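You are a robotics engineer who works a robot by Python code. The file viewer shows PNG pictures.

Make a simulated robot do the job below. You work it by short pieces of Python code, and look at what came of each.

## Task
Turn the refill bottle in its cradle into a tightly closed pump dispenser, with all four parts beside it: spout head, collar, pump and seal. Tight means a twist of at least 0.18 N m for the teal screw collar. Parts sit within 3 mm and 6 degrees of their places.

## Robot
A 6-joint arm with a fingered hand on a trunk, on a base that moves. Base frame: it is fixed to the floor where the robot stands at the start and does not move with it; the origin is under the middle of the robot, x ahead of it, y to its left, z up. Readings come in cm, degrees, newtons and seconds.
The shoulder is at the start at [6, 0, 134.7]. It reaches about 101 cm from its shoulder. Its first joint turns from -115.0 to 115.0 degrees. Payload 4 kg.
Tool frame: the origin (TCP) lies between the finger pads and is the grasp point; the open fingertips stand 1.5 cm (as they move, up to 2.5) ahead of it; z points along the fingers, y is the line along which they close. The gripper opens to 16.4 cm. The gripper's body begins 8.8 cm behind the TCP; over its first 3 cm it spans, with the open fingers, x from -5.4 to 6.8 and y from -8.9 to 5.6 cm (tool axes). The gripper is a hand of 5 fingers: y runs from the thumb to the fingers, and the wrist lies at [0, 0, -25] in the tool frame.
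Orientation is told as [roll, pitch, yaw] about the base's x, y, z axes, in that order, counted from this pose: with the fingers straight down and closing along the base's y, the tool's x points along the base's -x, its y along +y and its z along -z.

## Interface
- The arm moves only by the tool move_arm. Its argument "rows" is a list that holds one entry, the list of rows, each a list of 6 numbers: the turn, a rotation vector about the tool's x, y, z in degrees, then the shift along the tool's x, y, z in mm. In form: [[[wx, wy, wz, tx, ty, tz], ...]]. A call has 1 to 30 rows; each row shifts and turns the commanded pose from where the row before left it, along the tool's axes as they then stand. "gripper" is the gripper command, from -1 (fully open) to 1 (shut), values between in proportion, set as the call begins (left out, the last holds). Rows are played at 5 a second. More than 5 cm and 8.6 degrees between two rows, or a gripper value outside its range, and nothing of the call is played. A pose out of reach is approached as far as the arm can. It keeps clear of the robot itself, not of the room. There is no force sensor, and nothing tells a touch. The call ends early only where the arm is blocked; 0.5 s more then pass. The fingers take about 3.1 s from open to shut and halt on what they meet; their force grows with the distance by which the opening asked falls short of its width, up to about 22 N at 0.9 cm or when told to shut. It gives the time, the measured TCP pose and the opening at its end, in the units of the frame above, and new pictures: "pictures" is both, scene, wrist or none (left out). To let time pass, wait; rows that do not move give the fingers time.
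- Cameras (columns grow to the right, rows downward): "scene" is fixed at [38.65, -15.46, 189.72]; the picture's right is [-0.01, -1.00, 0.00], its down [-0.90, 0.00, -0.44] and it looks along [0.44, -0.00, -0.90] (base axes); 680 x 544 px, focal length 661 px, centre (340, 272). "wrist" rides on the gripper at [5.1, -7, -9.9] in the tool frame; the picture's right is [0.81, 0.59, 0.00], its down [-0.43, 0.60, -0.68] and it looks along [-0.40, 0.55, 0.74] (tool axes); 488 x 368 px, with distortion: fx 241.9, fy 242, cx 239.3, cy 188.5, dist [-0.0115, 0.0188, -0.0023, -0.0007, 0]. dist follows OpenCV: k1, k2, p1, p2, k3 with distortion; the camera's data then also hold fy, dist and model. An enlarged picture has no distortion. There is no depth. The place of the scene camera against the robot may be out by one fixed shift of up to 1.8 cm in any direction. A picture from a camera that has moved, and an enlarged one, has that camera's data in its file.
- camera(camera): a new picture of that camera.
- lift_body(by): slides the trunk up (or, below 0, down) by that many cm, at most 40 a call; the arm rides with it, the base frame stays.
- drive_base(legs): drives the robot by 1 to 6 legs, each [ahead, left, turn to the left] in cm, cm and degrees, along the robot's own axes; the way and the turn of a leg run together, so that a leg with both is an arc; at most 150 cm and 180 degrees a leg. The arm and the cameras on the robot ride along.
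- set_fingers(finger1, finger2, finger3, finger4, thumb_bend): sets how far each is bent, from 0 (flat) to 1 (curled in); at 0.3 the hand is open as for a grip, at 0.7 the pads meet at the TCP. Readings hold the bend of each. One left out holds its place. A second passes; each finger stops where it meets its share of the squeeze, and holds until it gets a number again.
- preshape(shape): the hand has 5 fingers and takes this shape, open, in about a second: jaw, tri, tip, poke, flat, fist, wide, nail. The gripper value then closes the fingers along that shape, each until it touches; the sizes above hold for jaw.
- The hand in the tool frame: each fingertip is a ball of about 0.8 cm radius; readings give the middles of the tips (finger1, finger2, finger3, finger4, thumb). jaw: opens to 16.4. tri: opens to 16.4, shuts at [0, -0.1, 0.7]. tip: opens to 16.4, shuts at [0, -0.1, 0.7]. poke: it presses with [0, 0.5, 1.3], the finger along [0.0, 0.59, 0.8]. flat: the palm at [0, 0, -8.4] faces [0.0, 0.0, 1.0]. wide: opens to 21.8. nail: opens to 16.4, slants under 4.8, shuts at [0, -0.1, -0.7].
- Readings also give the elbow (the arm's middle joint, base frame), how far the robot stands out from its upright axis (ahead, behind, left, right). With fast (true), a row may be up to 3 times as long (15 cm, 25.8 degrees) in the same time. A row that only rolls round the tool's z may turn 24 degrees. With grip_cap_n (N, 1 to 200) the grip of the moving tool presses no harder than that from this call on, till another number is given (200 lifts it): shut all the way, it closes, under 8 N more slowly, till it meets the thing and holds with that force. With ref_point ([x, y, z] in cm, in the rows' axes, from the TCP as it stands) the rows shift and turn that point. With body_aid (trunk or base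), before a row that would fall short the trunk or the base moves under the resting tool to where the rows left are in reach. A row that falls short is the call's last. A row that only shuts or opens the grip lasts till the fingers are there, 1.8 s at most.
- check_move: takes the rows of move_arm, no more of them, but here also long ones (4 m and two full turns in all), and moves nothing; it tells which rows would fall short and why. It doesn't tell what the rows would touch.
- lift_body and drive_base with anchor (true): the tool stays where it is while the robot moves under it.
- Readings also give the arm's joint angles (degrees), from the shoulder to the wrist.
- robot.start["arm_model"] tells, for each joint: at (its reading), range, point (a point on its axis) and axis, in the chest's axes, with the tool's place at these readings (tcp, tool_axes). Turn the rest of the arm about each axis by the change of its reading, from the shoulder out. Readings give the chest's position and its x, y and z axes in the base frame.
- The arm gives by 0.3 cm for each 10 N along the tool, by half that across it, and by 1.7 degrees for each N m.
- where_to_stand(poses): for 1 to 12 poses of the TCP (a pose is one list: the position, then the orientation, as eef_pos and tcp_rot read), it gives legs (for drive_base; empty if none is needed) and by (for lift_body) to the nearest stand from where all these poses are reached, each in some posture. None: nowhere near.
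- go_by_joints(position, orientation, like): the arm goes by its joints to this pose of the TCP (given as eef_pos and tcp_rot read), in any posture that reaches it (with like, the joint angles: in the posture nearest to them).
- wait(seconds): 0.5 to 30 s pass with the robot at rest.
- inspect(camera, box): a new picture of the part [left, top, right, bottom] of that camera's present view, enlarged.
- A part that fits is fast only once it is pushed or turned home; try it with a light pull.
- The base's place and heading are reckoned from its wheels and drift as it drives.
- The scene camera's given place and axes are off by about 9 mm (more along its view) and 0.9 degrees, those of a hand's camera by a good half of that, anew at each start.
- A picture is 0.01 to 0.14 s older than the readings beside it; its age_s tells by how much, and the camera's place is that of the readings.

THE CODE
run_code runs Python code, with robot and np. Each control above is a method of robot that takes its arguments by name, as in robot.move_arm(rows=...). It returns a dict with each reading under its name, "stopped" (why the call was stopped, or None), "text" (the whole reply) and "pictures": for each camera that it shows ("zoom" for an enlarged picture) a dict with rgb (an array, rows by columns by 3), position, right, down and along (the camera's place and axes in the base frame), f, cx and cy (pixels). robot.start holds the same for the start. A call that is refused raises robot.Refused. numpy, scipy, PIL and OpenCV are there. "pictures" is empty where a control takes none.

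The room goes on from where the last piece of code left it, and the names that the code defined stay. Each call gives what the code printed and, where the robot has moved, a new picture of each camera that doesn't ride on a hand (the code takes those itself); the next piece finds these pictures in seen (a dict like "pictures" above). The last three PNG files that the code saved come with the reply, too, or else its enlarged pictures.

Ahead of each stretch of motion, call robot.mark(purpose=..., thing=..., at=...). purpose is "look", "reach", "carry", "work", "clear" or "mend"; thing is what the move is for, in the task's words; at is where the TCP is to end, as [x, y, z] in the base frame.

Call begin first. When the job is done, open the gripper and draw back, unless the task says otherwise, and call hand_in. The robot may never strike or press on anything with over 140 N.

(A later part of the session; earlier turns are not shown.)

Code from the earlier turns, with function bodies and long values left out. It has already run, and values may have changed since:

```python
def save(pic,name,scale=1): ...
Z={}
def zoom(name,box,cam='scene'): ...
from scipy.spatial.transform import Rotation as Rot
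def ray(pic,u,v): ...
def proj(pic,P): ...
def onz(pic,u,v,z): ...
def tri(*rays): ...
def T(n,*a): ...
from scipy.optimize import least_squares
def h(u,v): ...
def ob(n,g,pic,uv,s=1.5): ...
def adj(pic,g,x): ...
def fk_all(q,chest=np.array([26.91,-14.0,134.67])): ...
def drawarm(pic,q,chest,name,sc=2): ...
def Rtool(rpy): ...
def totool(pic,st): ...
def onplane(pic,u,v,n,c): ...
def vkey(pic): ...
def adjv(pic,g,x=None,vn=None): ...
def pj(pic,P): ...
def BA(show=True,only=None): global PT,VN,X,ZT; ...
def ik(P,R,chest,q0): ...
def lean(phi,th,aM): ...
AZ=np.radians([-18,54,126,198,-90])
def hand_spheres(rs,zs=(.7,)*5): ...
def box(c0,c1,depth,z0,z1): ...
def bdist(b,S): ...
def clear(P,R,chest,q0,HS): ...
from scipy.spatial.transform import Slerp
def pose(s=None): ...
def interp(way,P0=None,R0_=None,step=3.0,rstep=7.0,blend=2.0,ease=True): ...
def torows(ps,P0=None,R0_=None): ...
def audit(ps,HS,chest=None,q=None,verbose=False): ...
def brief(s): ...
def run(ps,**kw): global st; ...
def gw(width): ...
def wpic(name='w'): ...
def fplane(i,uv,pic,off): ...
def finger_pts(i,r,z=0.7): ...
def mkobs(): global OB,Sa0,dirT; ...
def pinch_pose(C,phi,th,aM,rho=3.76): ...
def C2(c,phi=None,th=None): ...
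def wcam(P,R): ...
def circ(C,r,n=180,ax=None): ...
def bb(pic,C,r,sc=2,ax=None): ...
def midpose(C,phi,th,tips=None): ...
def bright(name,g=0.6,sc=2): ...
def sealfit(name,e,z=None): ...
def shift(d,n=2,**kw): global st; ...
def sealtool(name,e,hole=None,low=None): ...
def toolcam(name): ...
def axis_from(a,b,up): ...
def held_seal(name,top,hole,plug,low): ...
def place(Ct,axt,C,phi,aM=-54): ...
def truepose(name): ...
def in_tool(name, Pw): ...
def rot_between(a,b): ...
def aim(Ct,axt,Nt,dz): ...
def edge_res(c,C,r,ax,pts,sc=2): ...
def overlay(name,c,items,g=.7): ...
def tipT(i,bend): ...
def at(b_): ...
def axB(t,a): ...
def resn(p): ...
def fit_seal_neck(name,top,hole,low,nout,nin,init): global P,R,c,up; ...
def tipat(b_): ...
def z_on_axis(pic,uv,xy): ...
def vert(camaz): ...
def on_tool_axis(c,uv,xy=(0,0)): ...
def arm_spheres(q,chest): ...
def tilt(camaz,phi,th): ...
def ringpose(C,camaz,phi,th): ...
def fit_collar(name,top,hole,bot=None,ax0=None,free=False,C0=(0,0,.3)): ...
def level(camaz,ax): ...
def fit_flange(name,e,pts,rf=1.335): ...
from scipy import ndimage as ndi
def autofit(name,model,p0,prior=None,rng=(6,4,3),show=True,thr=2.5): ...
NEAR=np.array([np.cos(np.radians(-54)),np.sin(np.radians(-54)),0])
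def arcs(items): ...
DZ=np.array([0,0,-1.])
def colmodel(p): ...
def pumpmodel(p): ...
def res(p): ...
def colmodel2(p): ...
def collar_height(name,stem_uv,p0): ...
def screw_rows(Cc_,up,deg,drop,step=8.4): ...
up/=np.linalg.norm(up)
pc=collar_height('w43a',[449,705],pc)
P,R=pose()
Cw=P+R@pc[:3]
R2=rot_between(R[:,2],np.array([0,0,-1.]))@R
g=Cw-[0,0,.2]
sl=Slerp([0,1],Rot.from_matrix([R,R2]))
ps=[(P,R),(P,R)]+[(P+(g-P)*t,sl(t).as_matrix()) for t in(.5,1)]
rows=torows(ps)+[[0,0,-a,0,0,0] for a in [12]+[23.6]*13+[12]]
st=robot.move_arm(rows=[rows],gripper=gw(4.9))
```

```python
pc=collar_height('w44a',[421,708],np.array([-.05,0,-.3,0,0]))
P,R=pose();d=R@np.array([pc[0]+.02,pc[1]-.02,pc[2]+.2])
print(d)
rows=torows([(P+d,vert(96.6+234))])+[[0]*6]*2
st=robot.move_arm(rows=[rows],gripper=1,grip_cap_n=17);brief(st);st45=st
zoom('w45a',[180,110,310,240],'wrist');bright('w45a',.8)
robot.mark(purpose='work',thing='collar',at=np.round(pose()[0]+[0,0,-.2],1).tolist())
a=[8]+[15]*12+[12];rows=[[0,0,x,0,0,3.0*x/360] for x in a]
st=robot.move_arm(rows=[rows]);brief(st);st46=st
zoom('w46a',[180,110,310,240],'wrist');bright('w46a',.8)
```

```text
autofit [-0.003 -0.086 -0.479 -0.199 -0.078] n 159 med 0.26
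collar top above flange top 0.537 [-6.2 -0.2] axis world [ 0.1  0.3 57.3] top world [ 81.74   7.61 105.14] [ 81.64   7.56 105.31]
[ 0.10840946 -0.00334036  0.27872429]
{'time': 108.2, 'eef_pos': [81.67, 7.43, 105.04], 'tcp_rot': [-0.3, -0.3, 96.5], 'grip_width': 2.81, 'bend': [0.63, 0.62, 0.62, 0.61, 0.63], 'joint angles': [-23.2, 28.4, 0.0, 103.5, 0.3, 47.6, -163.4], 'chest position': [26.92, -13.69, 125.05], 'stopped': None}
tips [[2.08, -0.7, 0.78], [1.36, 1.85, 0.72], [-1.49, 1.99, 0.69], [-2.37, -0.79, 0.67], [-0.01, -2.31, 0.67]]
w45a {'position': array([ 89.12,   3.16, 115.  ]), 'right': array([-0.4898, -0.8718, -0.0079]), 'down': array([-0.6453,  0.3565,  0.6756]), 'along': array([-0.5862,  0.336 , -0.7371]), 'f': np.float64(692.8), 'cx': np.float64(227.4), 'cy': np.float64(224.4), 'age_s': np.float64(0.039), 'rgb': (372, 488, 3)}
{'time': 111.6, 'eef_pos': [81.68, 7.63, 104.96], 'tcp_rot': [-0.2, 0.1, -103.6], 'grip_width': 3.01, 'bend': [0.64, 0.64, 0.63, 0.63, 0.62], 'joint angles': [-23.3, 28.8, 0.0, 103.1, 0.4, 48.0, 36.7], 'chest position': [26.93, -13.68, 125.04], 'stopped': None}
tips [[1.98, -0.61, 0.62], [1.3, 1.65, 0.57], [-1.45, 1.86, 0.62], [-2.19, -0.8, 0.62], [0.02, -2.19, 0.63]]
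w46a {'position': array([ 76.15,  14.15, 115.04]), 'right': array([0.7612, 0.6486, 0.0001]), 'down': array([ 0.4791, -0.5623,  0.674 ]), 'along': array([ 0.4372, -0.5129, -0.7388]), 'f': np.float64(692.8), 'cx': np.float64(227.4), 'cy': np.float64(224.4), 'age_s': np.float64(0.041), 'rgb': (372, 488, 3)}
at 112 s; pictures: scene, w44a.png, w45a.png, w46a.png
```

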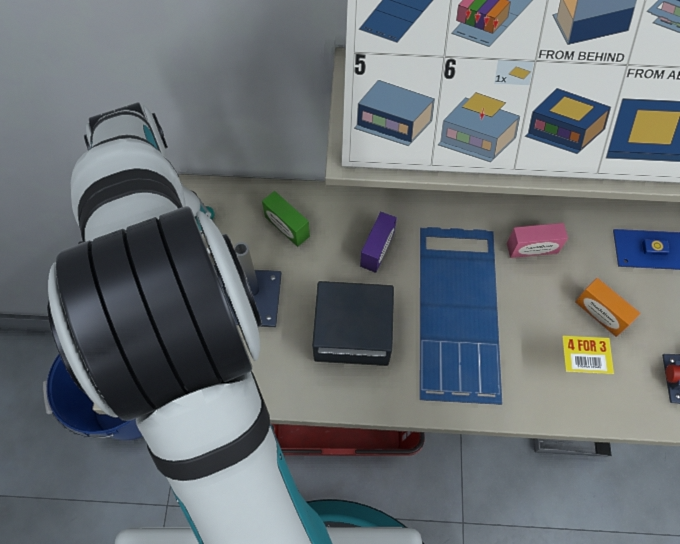

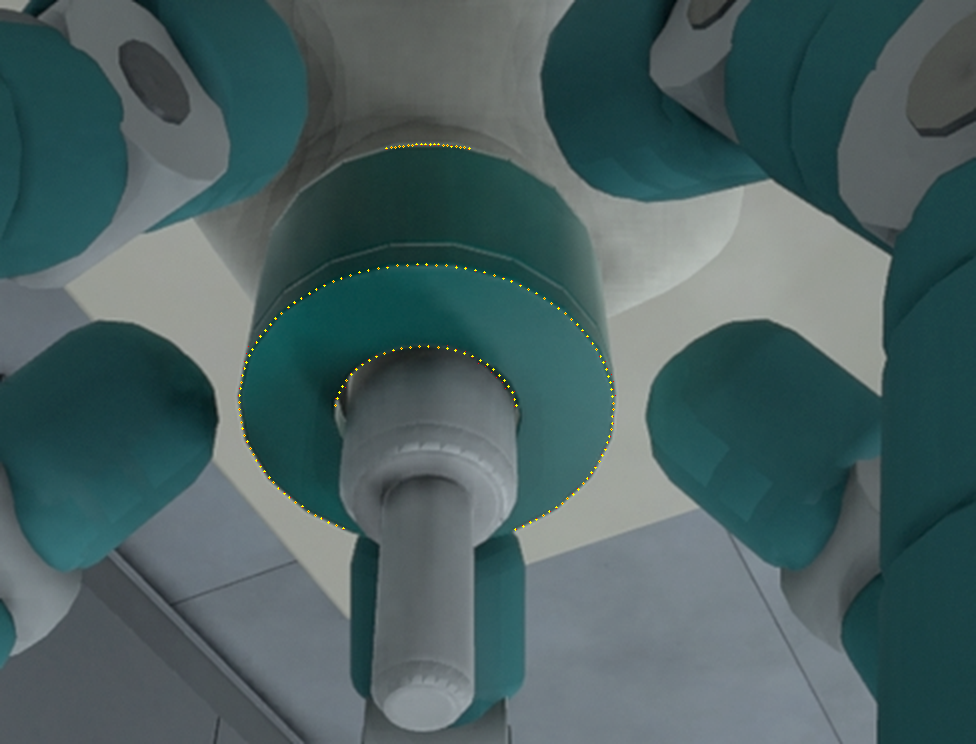

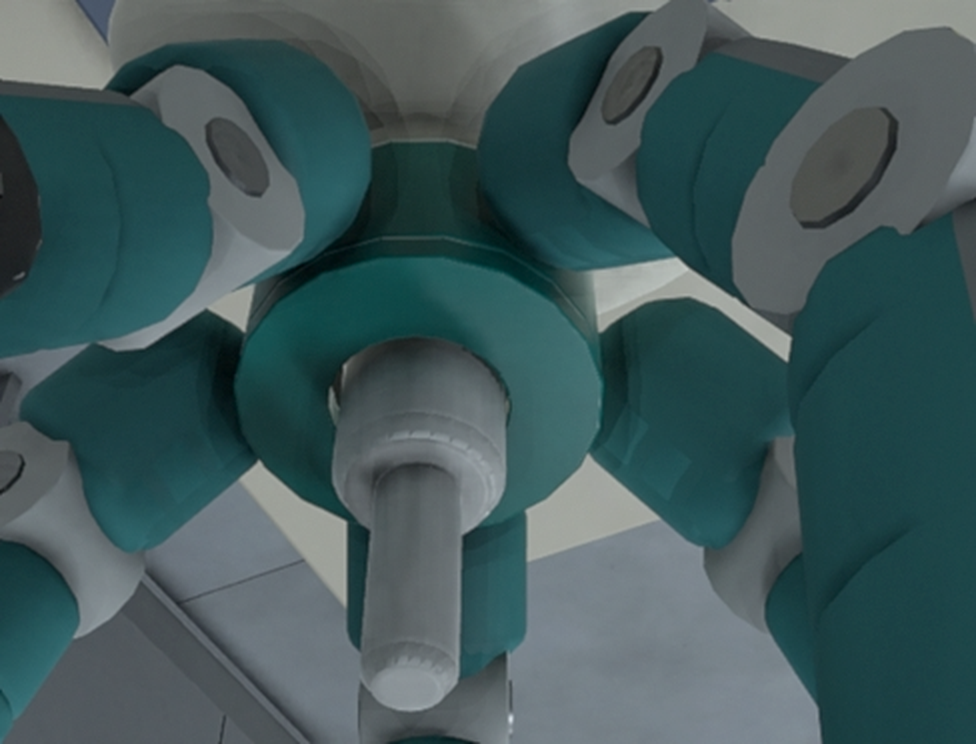

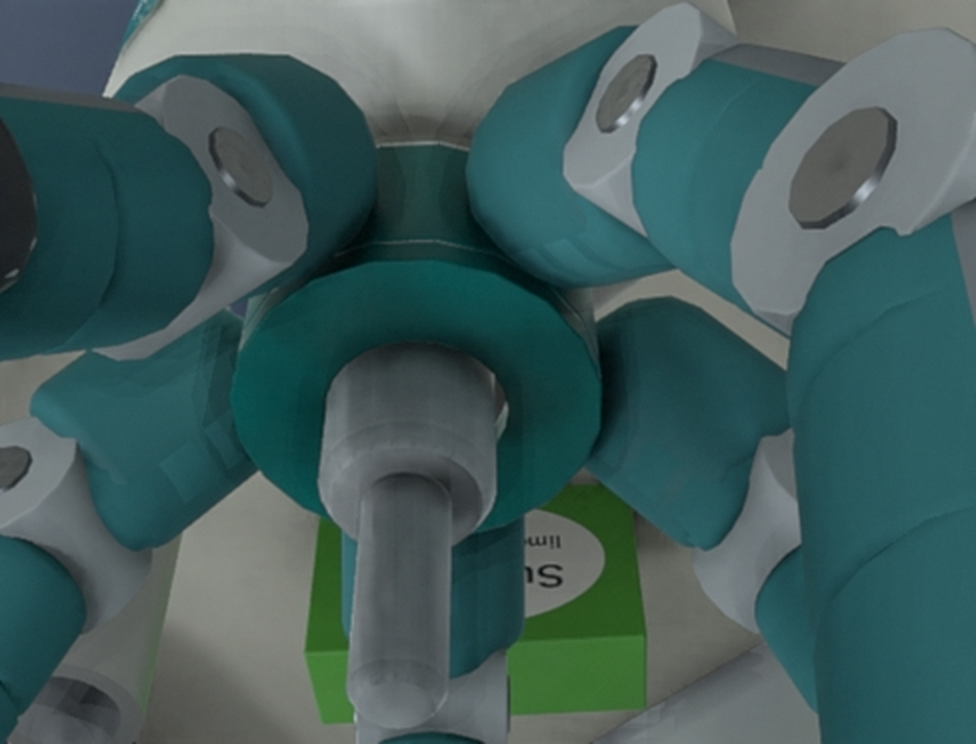

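```python
pc=collar_height('w46a',[398,705],np.array([-.1,0,-.2,0,0]))
def twist(s): 
    t=np.array(s['fingertips']);a=np.arctan2(t[:,1],t[:,0])-AZ;return np.round(np.degrees((a+np.pi)%(2*np.pi)-np.pi),1)
print(twist(st45),twist(st46))
a=[10,15,15,15,10];rows=[[0,0,x,0,0,3.0*x/360] for x in a]
st=robot.move_arm(rows=[rows]);brief(st);st47=st;print(twist(st))
zoom('w47a',[180,110,310,240],'wrist');bright('w47a',.8)
```

```text
autofit [-0.126 -0.093 -0.326 -0.314  0.744] n 160 med 0.27
collar top above flange top 0.42 [2.7 0.1] axis world [-0.5  0.1 57.3] top world [ 81.61   7.48 105.42] [ 81.56   7.53 105.29]
[-0.6 -0.3  0.8  0.4 -0.2] [ 0.9 -2.2  1.9  2.1  0.5]
{'time': 113.1, 'eef_pos': [81.63, 7.55, 104.85], 'tcp_rot': [-0.6, 0.1, -168.7], 'grip_width': 3.01, 'bend': [0.64, 0.63, 0.63, 0.63, 0.62], 'joint angles': [-23.1, 28.8, 0.0, 103.3, 0.8, 47.6, 101.3], 'chest position': [26.93, -13.69, 125.04], 'stopped': None}
tips [[1.99, -0.53, 0.7], [1.27, 1.76, 0.71], [-1.35, 1.97, 0.49], [-2.16, -0.69, 0.64], [0.02, -2.19, 0.63]]
[ 3.1  0.2 -1.6 -0.3  0.5]
w47a {'position': array([ 85.26,  15.25, 114.88]), 'right': array([ 0.9099, -0.4148, -0.0054]), 'down': array([-0.3047, -0.6771,  0.6699]), 'along': array([-0.2815, -0.6078, -0.7425]), 'f': np.float64(692.8), 'cx': np.float64(227.4), 'cy': np.float64(224.4), 'age_s': np.float64(0.041), 'rgb': (372, 488, 3)}
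at 113 s; pictures: scene, w46a.png, w47a.png
```

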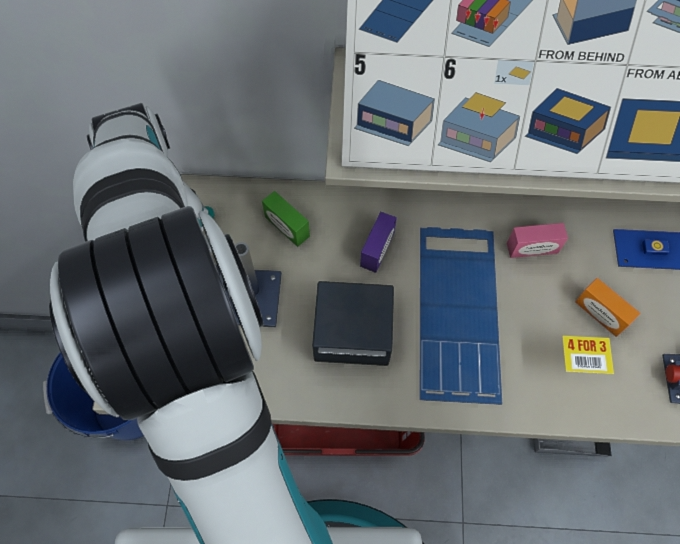

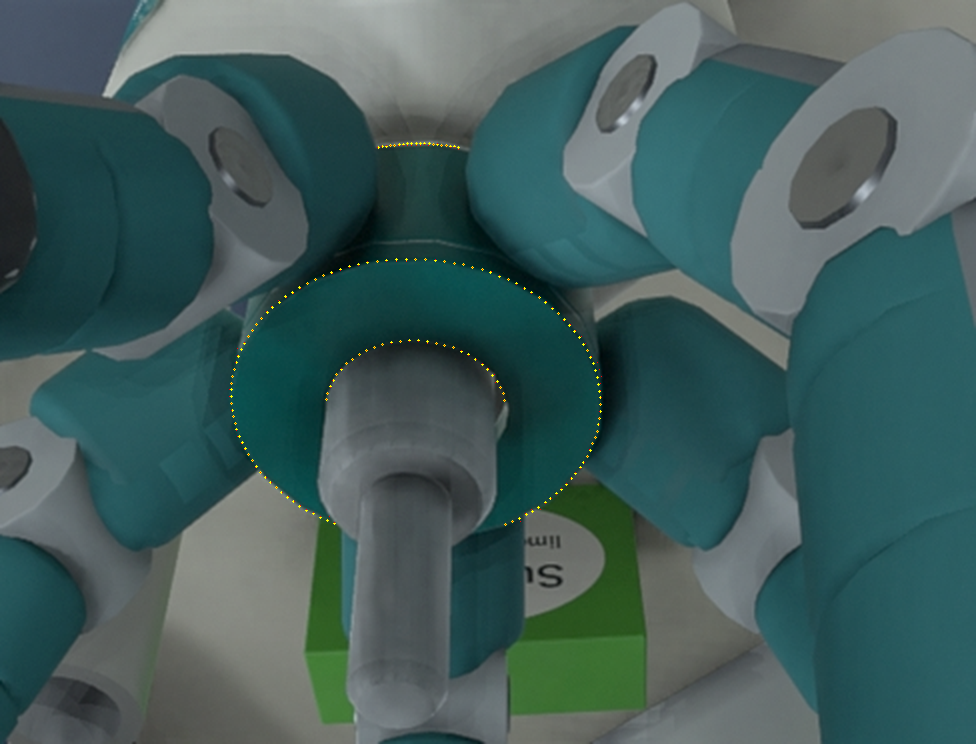

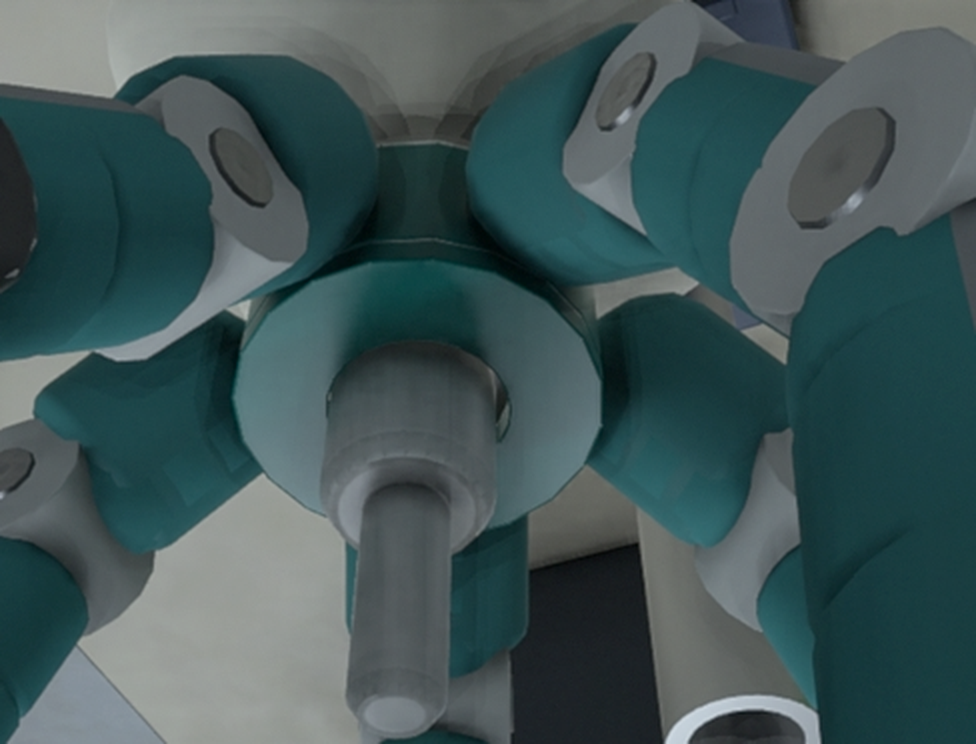

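```python
pc=collar_height('w47a',[395,715],pc)
a=[10,15,15,15,11];rows=[[0,0,x,0,0,3.0*x/360] for x in a]
st=robot.move_arm(rows=[rows]);brief(st);st48=st;print(twist(st))
zoom('w48a',[180,110,310,240],'wrist');bright('w48a',.8);wpic('w48')
```

```text
autofit [-0.146 -0.049 -0.252 -0.058  0.462] n 160 med 0.25
collar top above flange top 0.298 [9.  0.4] axis world [ 0.2 -0.2 57.3] top world [ 81.5    7.51 105.14] [ 81.48   7.57 105.1 ]
{'time': 114.6, 'eef_pos': [81.57, 7.67, 104.84], 'tcp_rot': [-0.3, -0.1, 125.5], 'grip_width': 2.93, 'bend': [0.64, 0.63, 0.63, 0.63, 0.63], 'joint angles': [-23.3, 28.8, 0.0, 103.3, 0.3, 47.5, 167.8], 'chest position': [26.94, -13.69, 125.04], 'stopped': None}
tips [[1.99, -0.53, 0.7], [1.27, 1.76, 0.71], [-1.4, 1.86, 0.62], [-2.16, -0.69, 0.64], [0.02, -2.19, 0.63]]
[ 3.1  0.2  1.  -0.3  0.5]
w48a {'position': array([ 90.29,   7.5 , 114.74]), 'right': array([-0.0078, -1.    , -0.0053]), 'down': array([-0.7383,  0.0022,  0.6744]), 'along': array([-0.6744,  0.0091, -0.7383]), 'f': np.float64(692.8), 'cx': np.float64(227.4), 'cy': np.float64(224.4), 'age_s': np.float64(0.042), 'rgb': (372, 488, 3)}
at 115 s; pictures: scene, w47a.png, w48a.png, w48.png
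```

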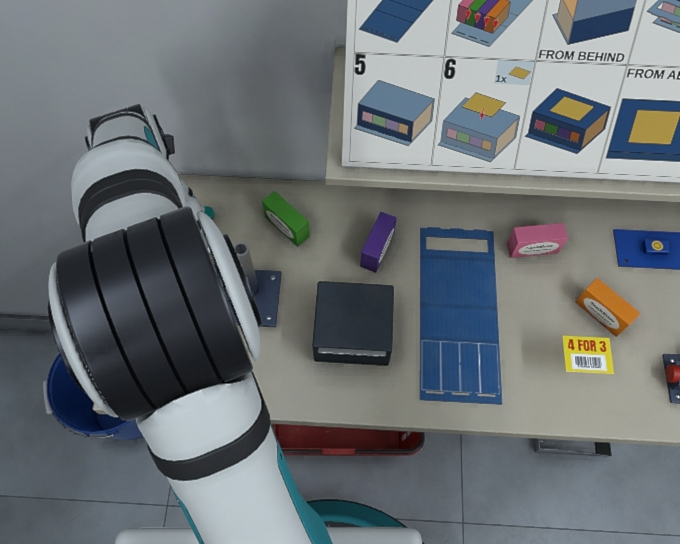

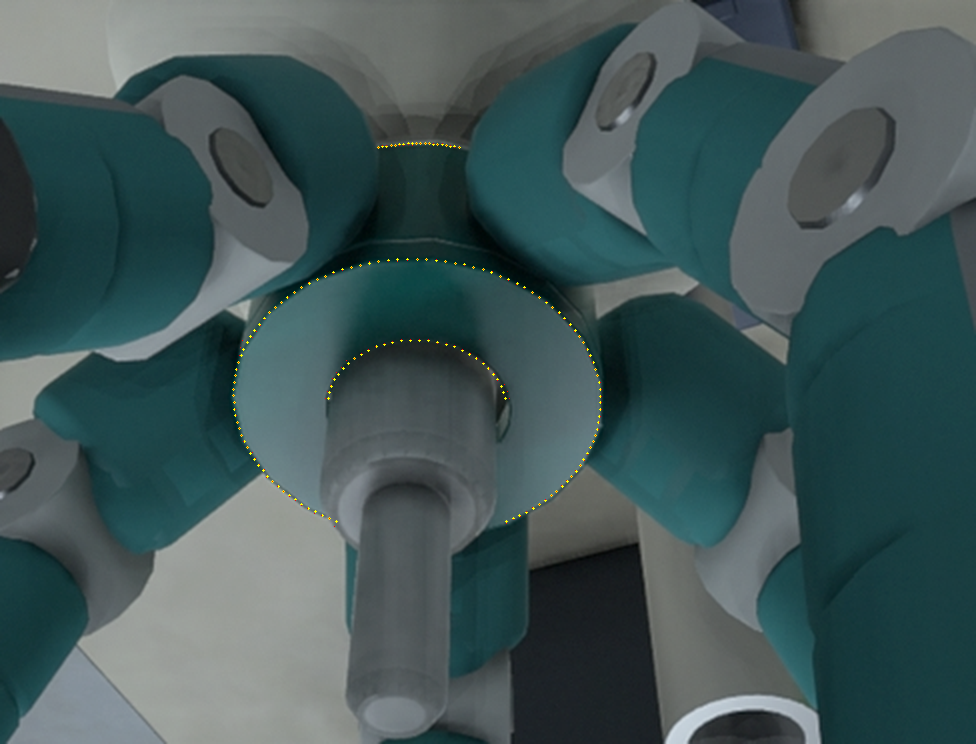

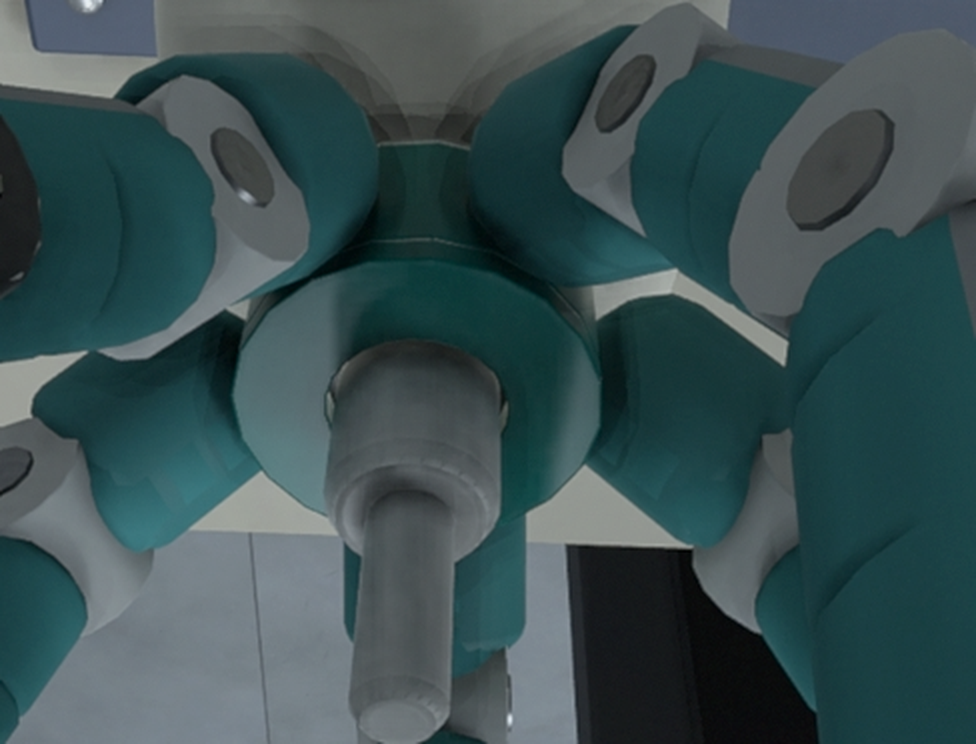

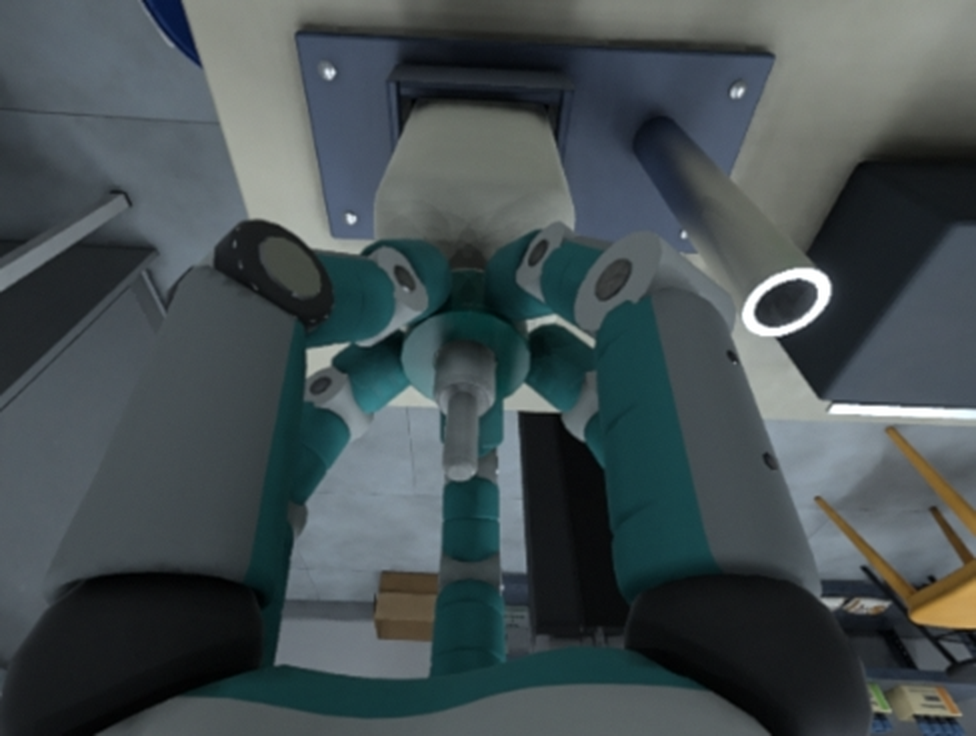

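```python
robot.mark(purpose='reach',thing='collar',at=list(st['eef_pos']))
rows=[[0]*6]*2+[[0,0,-a,0,0,0] for a in [12]+[23]*9+[12]]
st=robot.move_arm(rows=[rows],gripper=gw(4.7));brief(st)
st=robot.move_arm(rows=[[[0]*6]*3],gripper=1,grip_cap_n=17);brief(st);st49=st
zoom('w49a',[180,110,310,240],'wrist');bright('w49a',.8)
robot.mark(purpose='work',thing='collar',at=list(st['eef_pos']))
a=[8,13,13,13,8];rows=[[0,0,x,0,0,2.5*x/360] for x in a]
st=robot.move_arm(rows=[rows]);brief(st);st50=st;print(twist(st49),twist(st))
zoom('w50a',[180,110,310,240],'wrist');bright('w50a',.8);wpic('w50')
```

```text
{'time': 118.6, 'eef_pos': [81.54, 7.64, 104.98], 'tcp_rot': [0.5, 0.0, -3.3], 'grip_width': 4.71, 'bend': [0.58, 0.59, 0.58, 0.59, 0.59], 'joint angles': [-23.2, 28.7, 0.0, 103.3, 0.7, 47.7, -63.7], 'chest position': [26.92, -13.68, 125.04], 'stopped': None}
tips [[2.98, -0.97, 0.7], [1.87, 2.56, 0.6], [-1.81, 2.57, 0.6], [-3.0, -1.0, 0.61], [0.06, -3.16, 0.75]]
{'time': 120.3, 'eef_pos': [81.55, 7.61, 104.94], 'tcp_rot': [0.4, 0.0, -3.5], 'grip_width': 2.94, 'bend': [0.63, 0.62, 0.62, 0.63, 0.63], 'joint angles': [-23.2, 28.8, 0.0, 103.3, 0.6, 47.7, -63.4], 'chest position': [26.92, -13.68, 125.04], 'stopped': None}
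tips [[2.04, -0.57, 0.58], [1.47, 1.88, 0.72], [-1.35, 1.9, 0.59], [-2.15, -0.69, 0.6], [0.0, -2.13, 0.54]]
w49a {'position': array([ 76.17,   0.97, 114.76]), 'right': array([-0.7717,  0.6359,  0.0066]), 'down': array([0.4683, 0.5613, 0.6825]), 'along': array([ 0.4302,  0.5298, -0.731 ]), 'f': np.float64(692.8), 'cx': np.float64(227.4), 'cy': np.float64(224.4), 'age_s': np.float64(0.028), 'rgb': (372, 488, 3)}
{'time': 121.8, 'eef_pos': [81.49, 7.61, 104.8], 'tcp_rot': [0.2, 0.6, -58.4], 'grip_width': 2.99, 'bend': [0.63, 0.62, 0.62, 0.63, 0.63], 'joint angles': [-23.2, 28.8, 0.0, 103.3, 0.8, 47.7, -8.9], 'chest position': [26.91, -13.69, 125.04], 'stopped': None}
tips [[2.02, -0.87, 0.54], [1.52, 1.77, 0.55], [-1.25, 2.02, 0.56], [-2.14, -0.57, 0.66], [0.0, -2.13, 0.54]]
[ 2.4 -2.  -0.6 -0.2  0. ] [-5.3 -4.7 -4.3 -3.1  0. ]
w50a {'position': array([ 73.07,   8.18, 114.73]), 'right': array([0.0755, 0.9971, 0.0095]), 'down': array([ 0.7347, -0.0621,  0.6755]), 'along': array([ 0.6742, -0.0441, -0.7373]), 'f': np.float64(692.8), 'cx': np.float64(227.4), 'cy': np.float64(224.4), 'age_s': np.float64(0.046), 'rgb': (372, 488, 3)}
at 122 s; pictures: scene, w49a.png, w50a.png, w50.png
```

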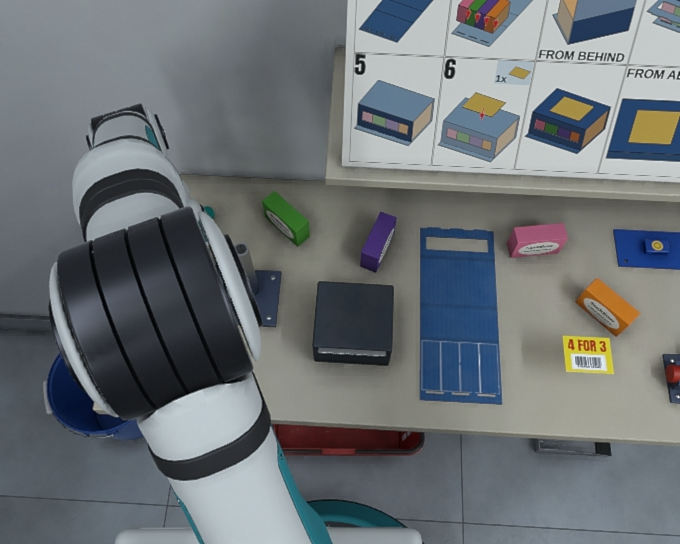

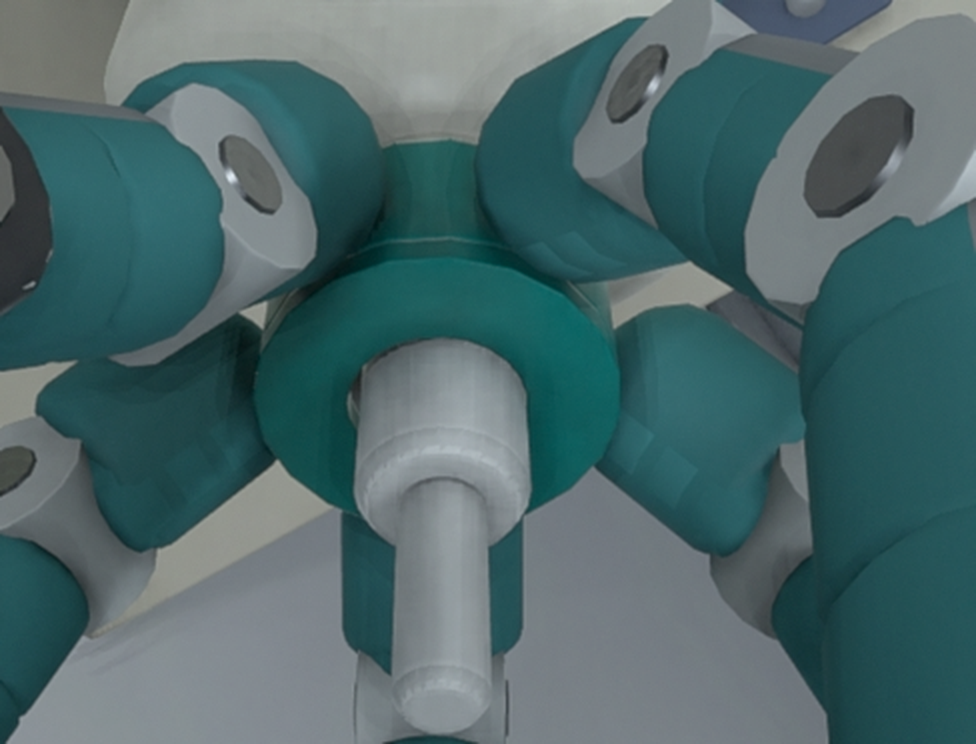

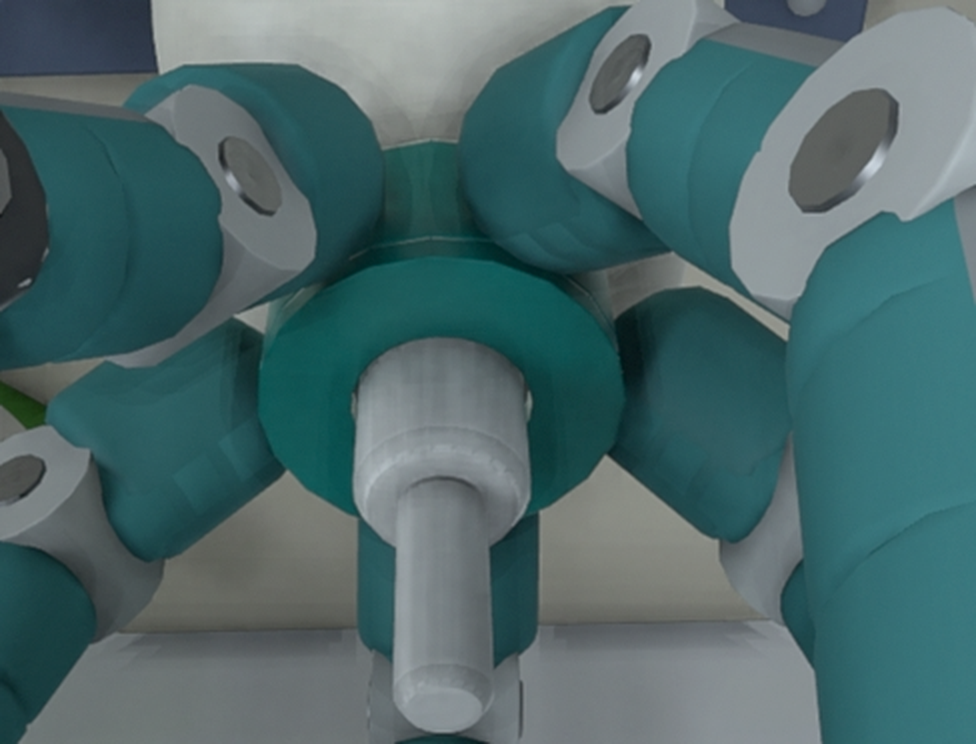

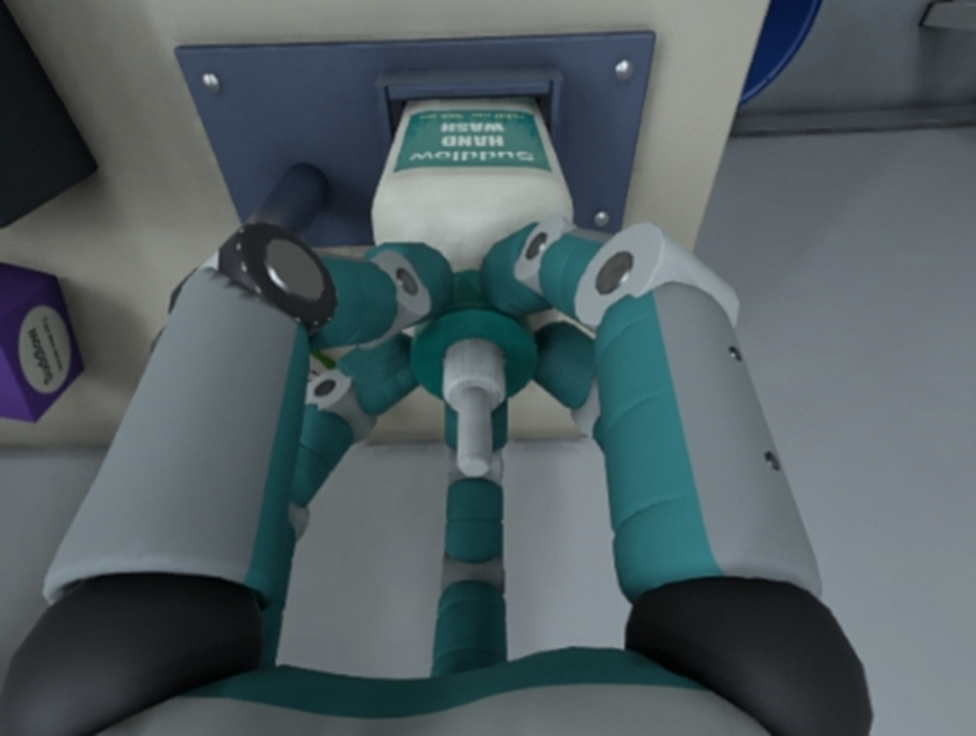

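```python
def phase(name,p0):
    p=autofit(name,colmodel2,p0,rng=(9,5,3),show=False);c=toolcam(name);ax=axis_from(p[3],p[4],DZ)
    img=ndi.gaussian_filter(np.asarray(Z[name]['rgb']).astype(float),(.6,.6,0))
    e1=NEAR-ax*(NEAR@ax);e1/=np.linalg.norm(e1);e2=np.cross(ax,e1);t=np.radians(np.arange(-135,135,1.));rr=np.arange(1.66,1.86,.004)
    Pn=p[:3]+rr[None,:,None]*(np.outer(np.cos(t),e1)+np.outer(np.sin(t),e2))[:,None];U=pj(c,Pn.reshape(-1,3)).reshape(len(t),len(rr),2)
    V=np.stack([ndi.map_coordinates(img[...,k],[U[...,1],U[...,0]],order=1) for k in range(3)],-1);G=np.linalg.norm(np.gradient(V,axis=1),axis=2)**2
    r_=(G*rr).sum(1)/G.sum(1);w_=np.minimum(G.sum(1),np.median(G.sum(1)));r_=r_-ndi.uniform_filter1d(r_,18)
    out={n:(np.sum(w_*r_*np.exp(1j*n*t))/w_.sum()) for n in(16,18,20,24)}
    n=max(out,key=lambda k:abs(out[k]));print(name,'sides',n,'amp',round(abs(out[n]),4),'phase deg',round(np.degrees(np.angle(out[20]))/20,1));return p
for nm in['w45a','w46a','w48a','w49a','w50a']: phase(nm,np.array([-.1,-.05,-.25,0,0]) if nm<'w49a' else np.array([.05,.05,-.25,0,0]))
st=robot.move_arm(rows=[[[0,0,7,0,0,0]]*2]);brief(st);st51=st;print(twist(st))
zoom('w51a',[180,110,310,240],'wrist');phase('w51a',np.array([.05,.05,-.25,0,0]));bright('w51a',.8);wpic('w51')
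```

```text
autofit [-0.143 -0.045 -0.2   -0.705  0.133] n 160 med 0.27
w45a sides 20 amp 0.0024 phase deg 8.4
autofit [-0.125 -0.094 -0.328 -0.324  0.752] n 160 med 0.27
w46a sides 20 amp 0.0027 phase deg -8.4
autofit [-0.151 -0.053 -0.252 -0.556  0.549] n 160 med 0.27
w48a sides 20 amp 0.0042 phase deg -5.8
autofit [-0.01   0.083 -0.159  0.716 -0.512] n 159 med 0.28
w49a sides 20 amp 0.0027 phase deg -7.1
autofit [ 0.017  0.108 -0.162  1.141  0.186] n 156 med 0.25
w50a sides 20 amp 0.0021 phase deg 3.9
{'time': 122.6, 'eef_pos': [81.47, 7.56, 104.79], 'tcp_rot': [0.3, 0.3, -72.0], 'grip_width': 2.96, 'bend': [0.64, 0.62, 0.62, 0.64, 0.63], 'joint angles': [-23.2, 28.7, 0.0, 103.5, 0.5, 47.4, 5.1], 'chest position': [26.9, -13.67, 125.04], 'stopped': None}
tips [[1.95, -0.86, 0.62], [1.58, 1.84, 0.5], [-1.25, 2.02, 0.56], [-2.05, -0.49, 0.66], [0.0, -2.13, 0.54]]
[-5.8 -4.7 -4.3 -4.6  0. ]
w51a {'position': array([ 73.47,  10.18, 114.72]), 'right': array([0.3109, 0.9504, 0.0051]), 'down': array([ 0.6979, -0.232 ,  0.6776]), 'along': array([ 0.6452, -0.2071, -0.7353]), 'f': np.float64(692.8), 'cx': np.float64(227.4), 'cy': np.float64(224.4), 'age_s': np.float64(0.029), 'rgb': (372, 488, 3)}
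autofit [ 0.002  0.129 -0.167  0.9   -0.125] n 154 med 0.25
w51a sides 20 amp 0.0036 phase deg 5.5
at 123 s; pictures: scene, w51a.png, w51.png
```

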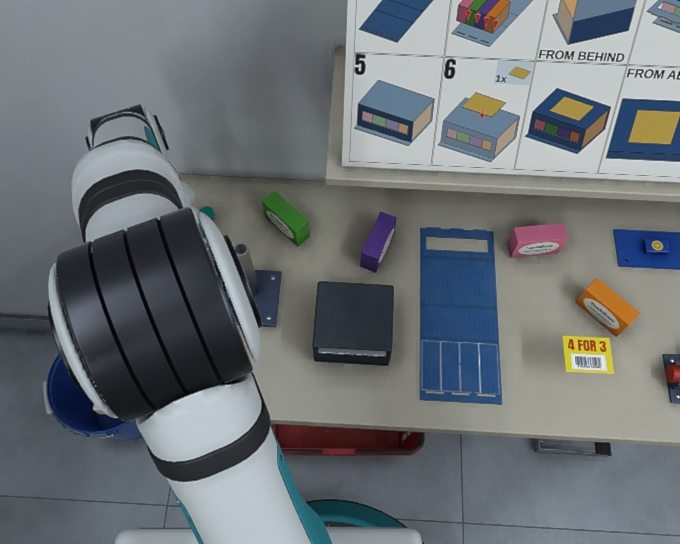

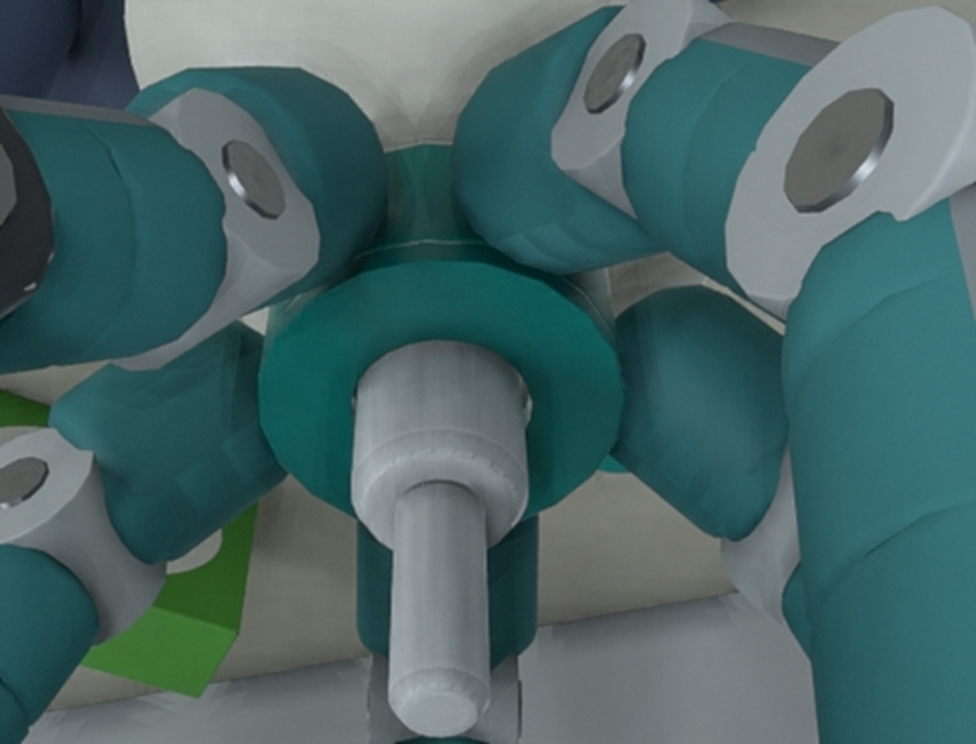

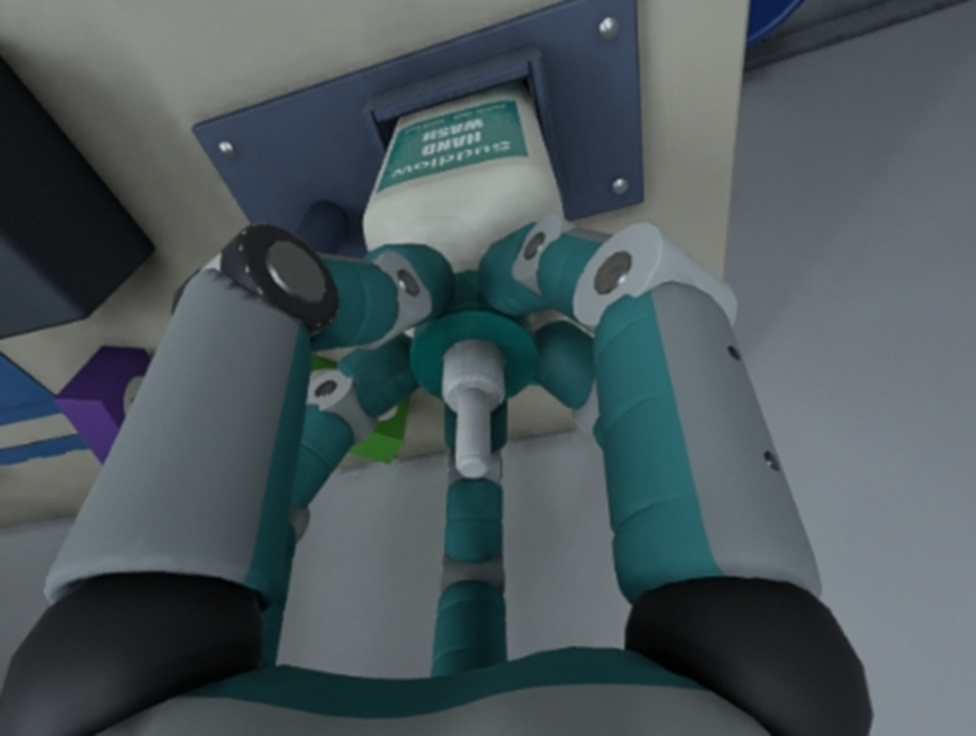

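```python
st=robot.move_arm(rows=[[[0,0,8,0,0,0]]*2]);brief(st);st52=st;print(twist(st))
zoom('w52a',[180,110,310,240],'wrist');phase('w52a',np.array([.05,.05,-.25,0,0]));bright('w52a',.8)
```

```text
{'time': 123.5, 'eef_pos': [81.48, 7.61, 104.77], 'tcp_rot': [0.0, 0.3, -87.5], 'grip_width': 2.97, 'bend': [0.64, 0.62, 0.63, 0.64, 0.63], 'joint angles': [-23.3, 28.8, 0.0, 103.3, 0.5, 47.5, 20.7], 'chest position': [26.88, -13.68, 125.05], 'stopped': None}
tips [[1.95, -0.86, 0.62], [1.56, 1.76, 0.62], [-1.25, 2.02, 0.56], [-2.05, -0.49, 0.66], [0.0, -2.13, 0.54]]
[-5.8 -5.6 -4.3 -4.6  0. ]
w52a {'position': array([ 74.51,  12.32, 114.71]), 'right': array([0.5518, 0.8339, 0.0059]), 'down': array([ 0.612 , -0.4098,  0.6764]), 'along': array([ 0.5664, -0.3696, -0.7365]), 'f': np.float64(692.8), 'cx': np.float64(227.4), 'cy': np.float64(224.4), 'age_s': np.float64(0.047), 'rgb': (372, 488, 3)}
autofit [ 0.014  0.101 -0.2    1.005  0.226] n 154 med 0.24
w52a sides 20 amp 0.0045 phase deg 6.2
at 123 s; pictures: scene, w52a.png
```

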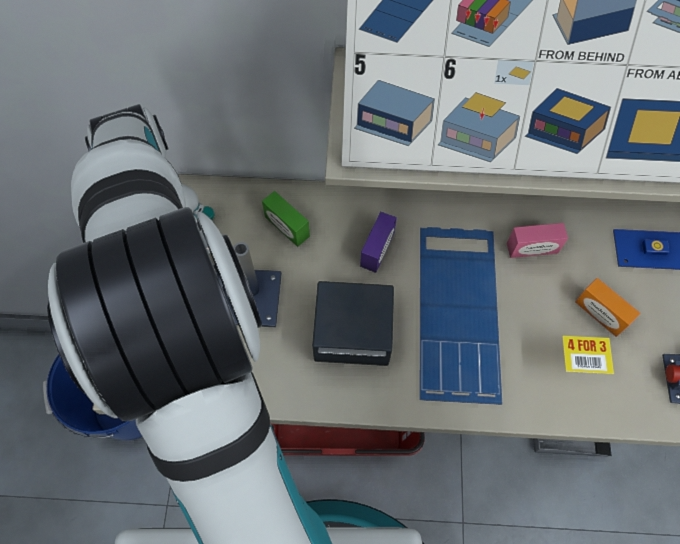

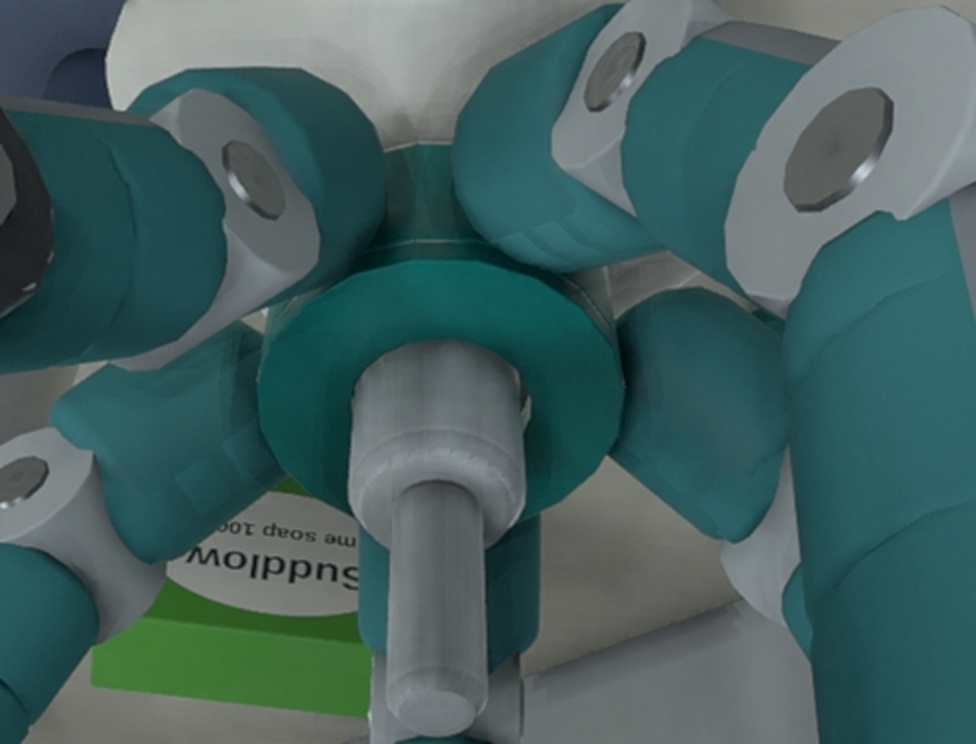

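```python
st=robot.move_arm(rows=[[[0,0,5,0,0,0]]*2]);brief(st);st53=st;print(twist(st))
zoom('w53a',[180,110,310,240],'wrist');phase('w53a',np.array([.05,.05,-.25,0,0]));bright('w53a',.8);wpic('w53')
a0=np.degrees(np.arctan2(Z['w49a']['right'][1],Z['w49a']['right'][0]))
for nm,cmd in[('w50a',55),('w51a',69),('w52a',85),('w53a',95)]: print(nm,'lag',round(cmd-(a0-np.degrees(np.arctan2(Z[nm]['right'][1],Z[nm]['right'][0]))),2))
```

```text
{'time': 124.3, 'eef_pos': [81.47, 7.58, 104.75], 'tcp_rot': [0.1, 0.4, -97.7], 'grip_width': 2.97, 'bend': [0.63, 0.62, 0.63, 0.64, 0.63], 'joint angles': [-23.2, 28.8, 0.0, 103.4, 0.5, 47.5, 30.7], 'chest position': [26.88, -13.66, 125.05], 'stopped': None}
tips [[2.07, -0.77, 0.59], [1.58, 1.87, 0.59], [-1.22, 1.98, 0.6], [-2.05, -0.49, 0.66], [0.0, -2.13, 0.54]]
[-2.4 -4.2 -4.4 -4.6  0. ]
w53a {'position': array([ 75.35,  13.41, 114.69]), 'right': array([0.6893, 0.7245, 0.0048]), 'down': array([ 0.5319, -0.5106,  0.6755]), 'along': array([ 0.4919, -0.4631, -0.7373]), 'f': np.float64(692.8), 'cx': np.float64(227.4), 'cy': np.float64(224.4), 'age_s': np.float64(0.03), 'rgb': (372, 488, 3)}
autofit [ 0.017  0.094 -0.199  0.86   0.403] n 156 med 0.26
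w53a sides 20 amp 0.0048 phase deg 7.8
w50a lag 0.16
w51a lag 0.38
w52a lag 1.0
w53a lag 0.92
at 124 s; pictures: scene, w53a.png, w53.png
```

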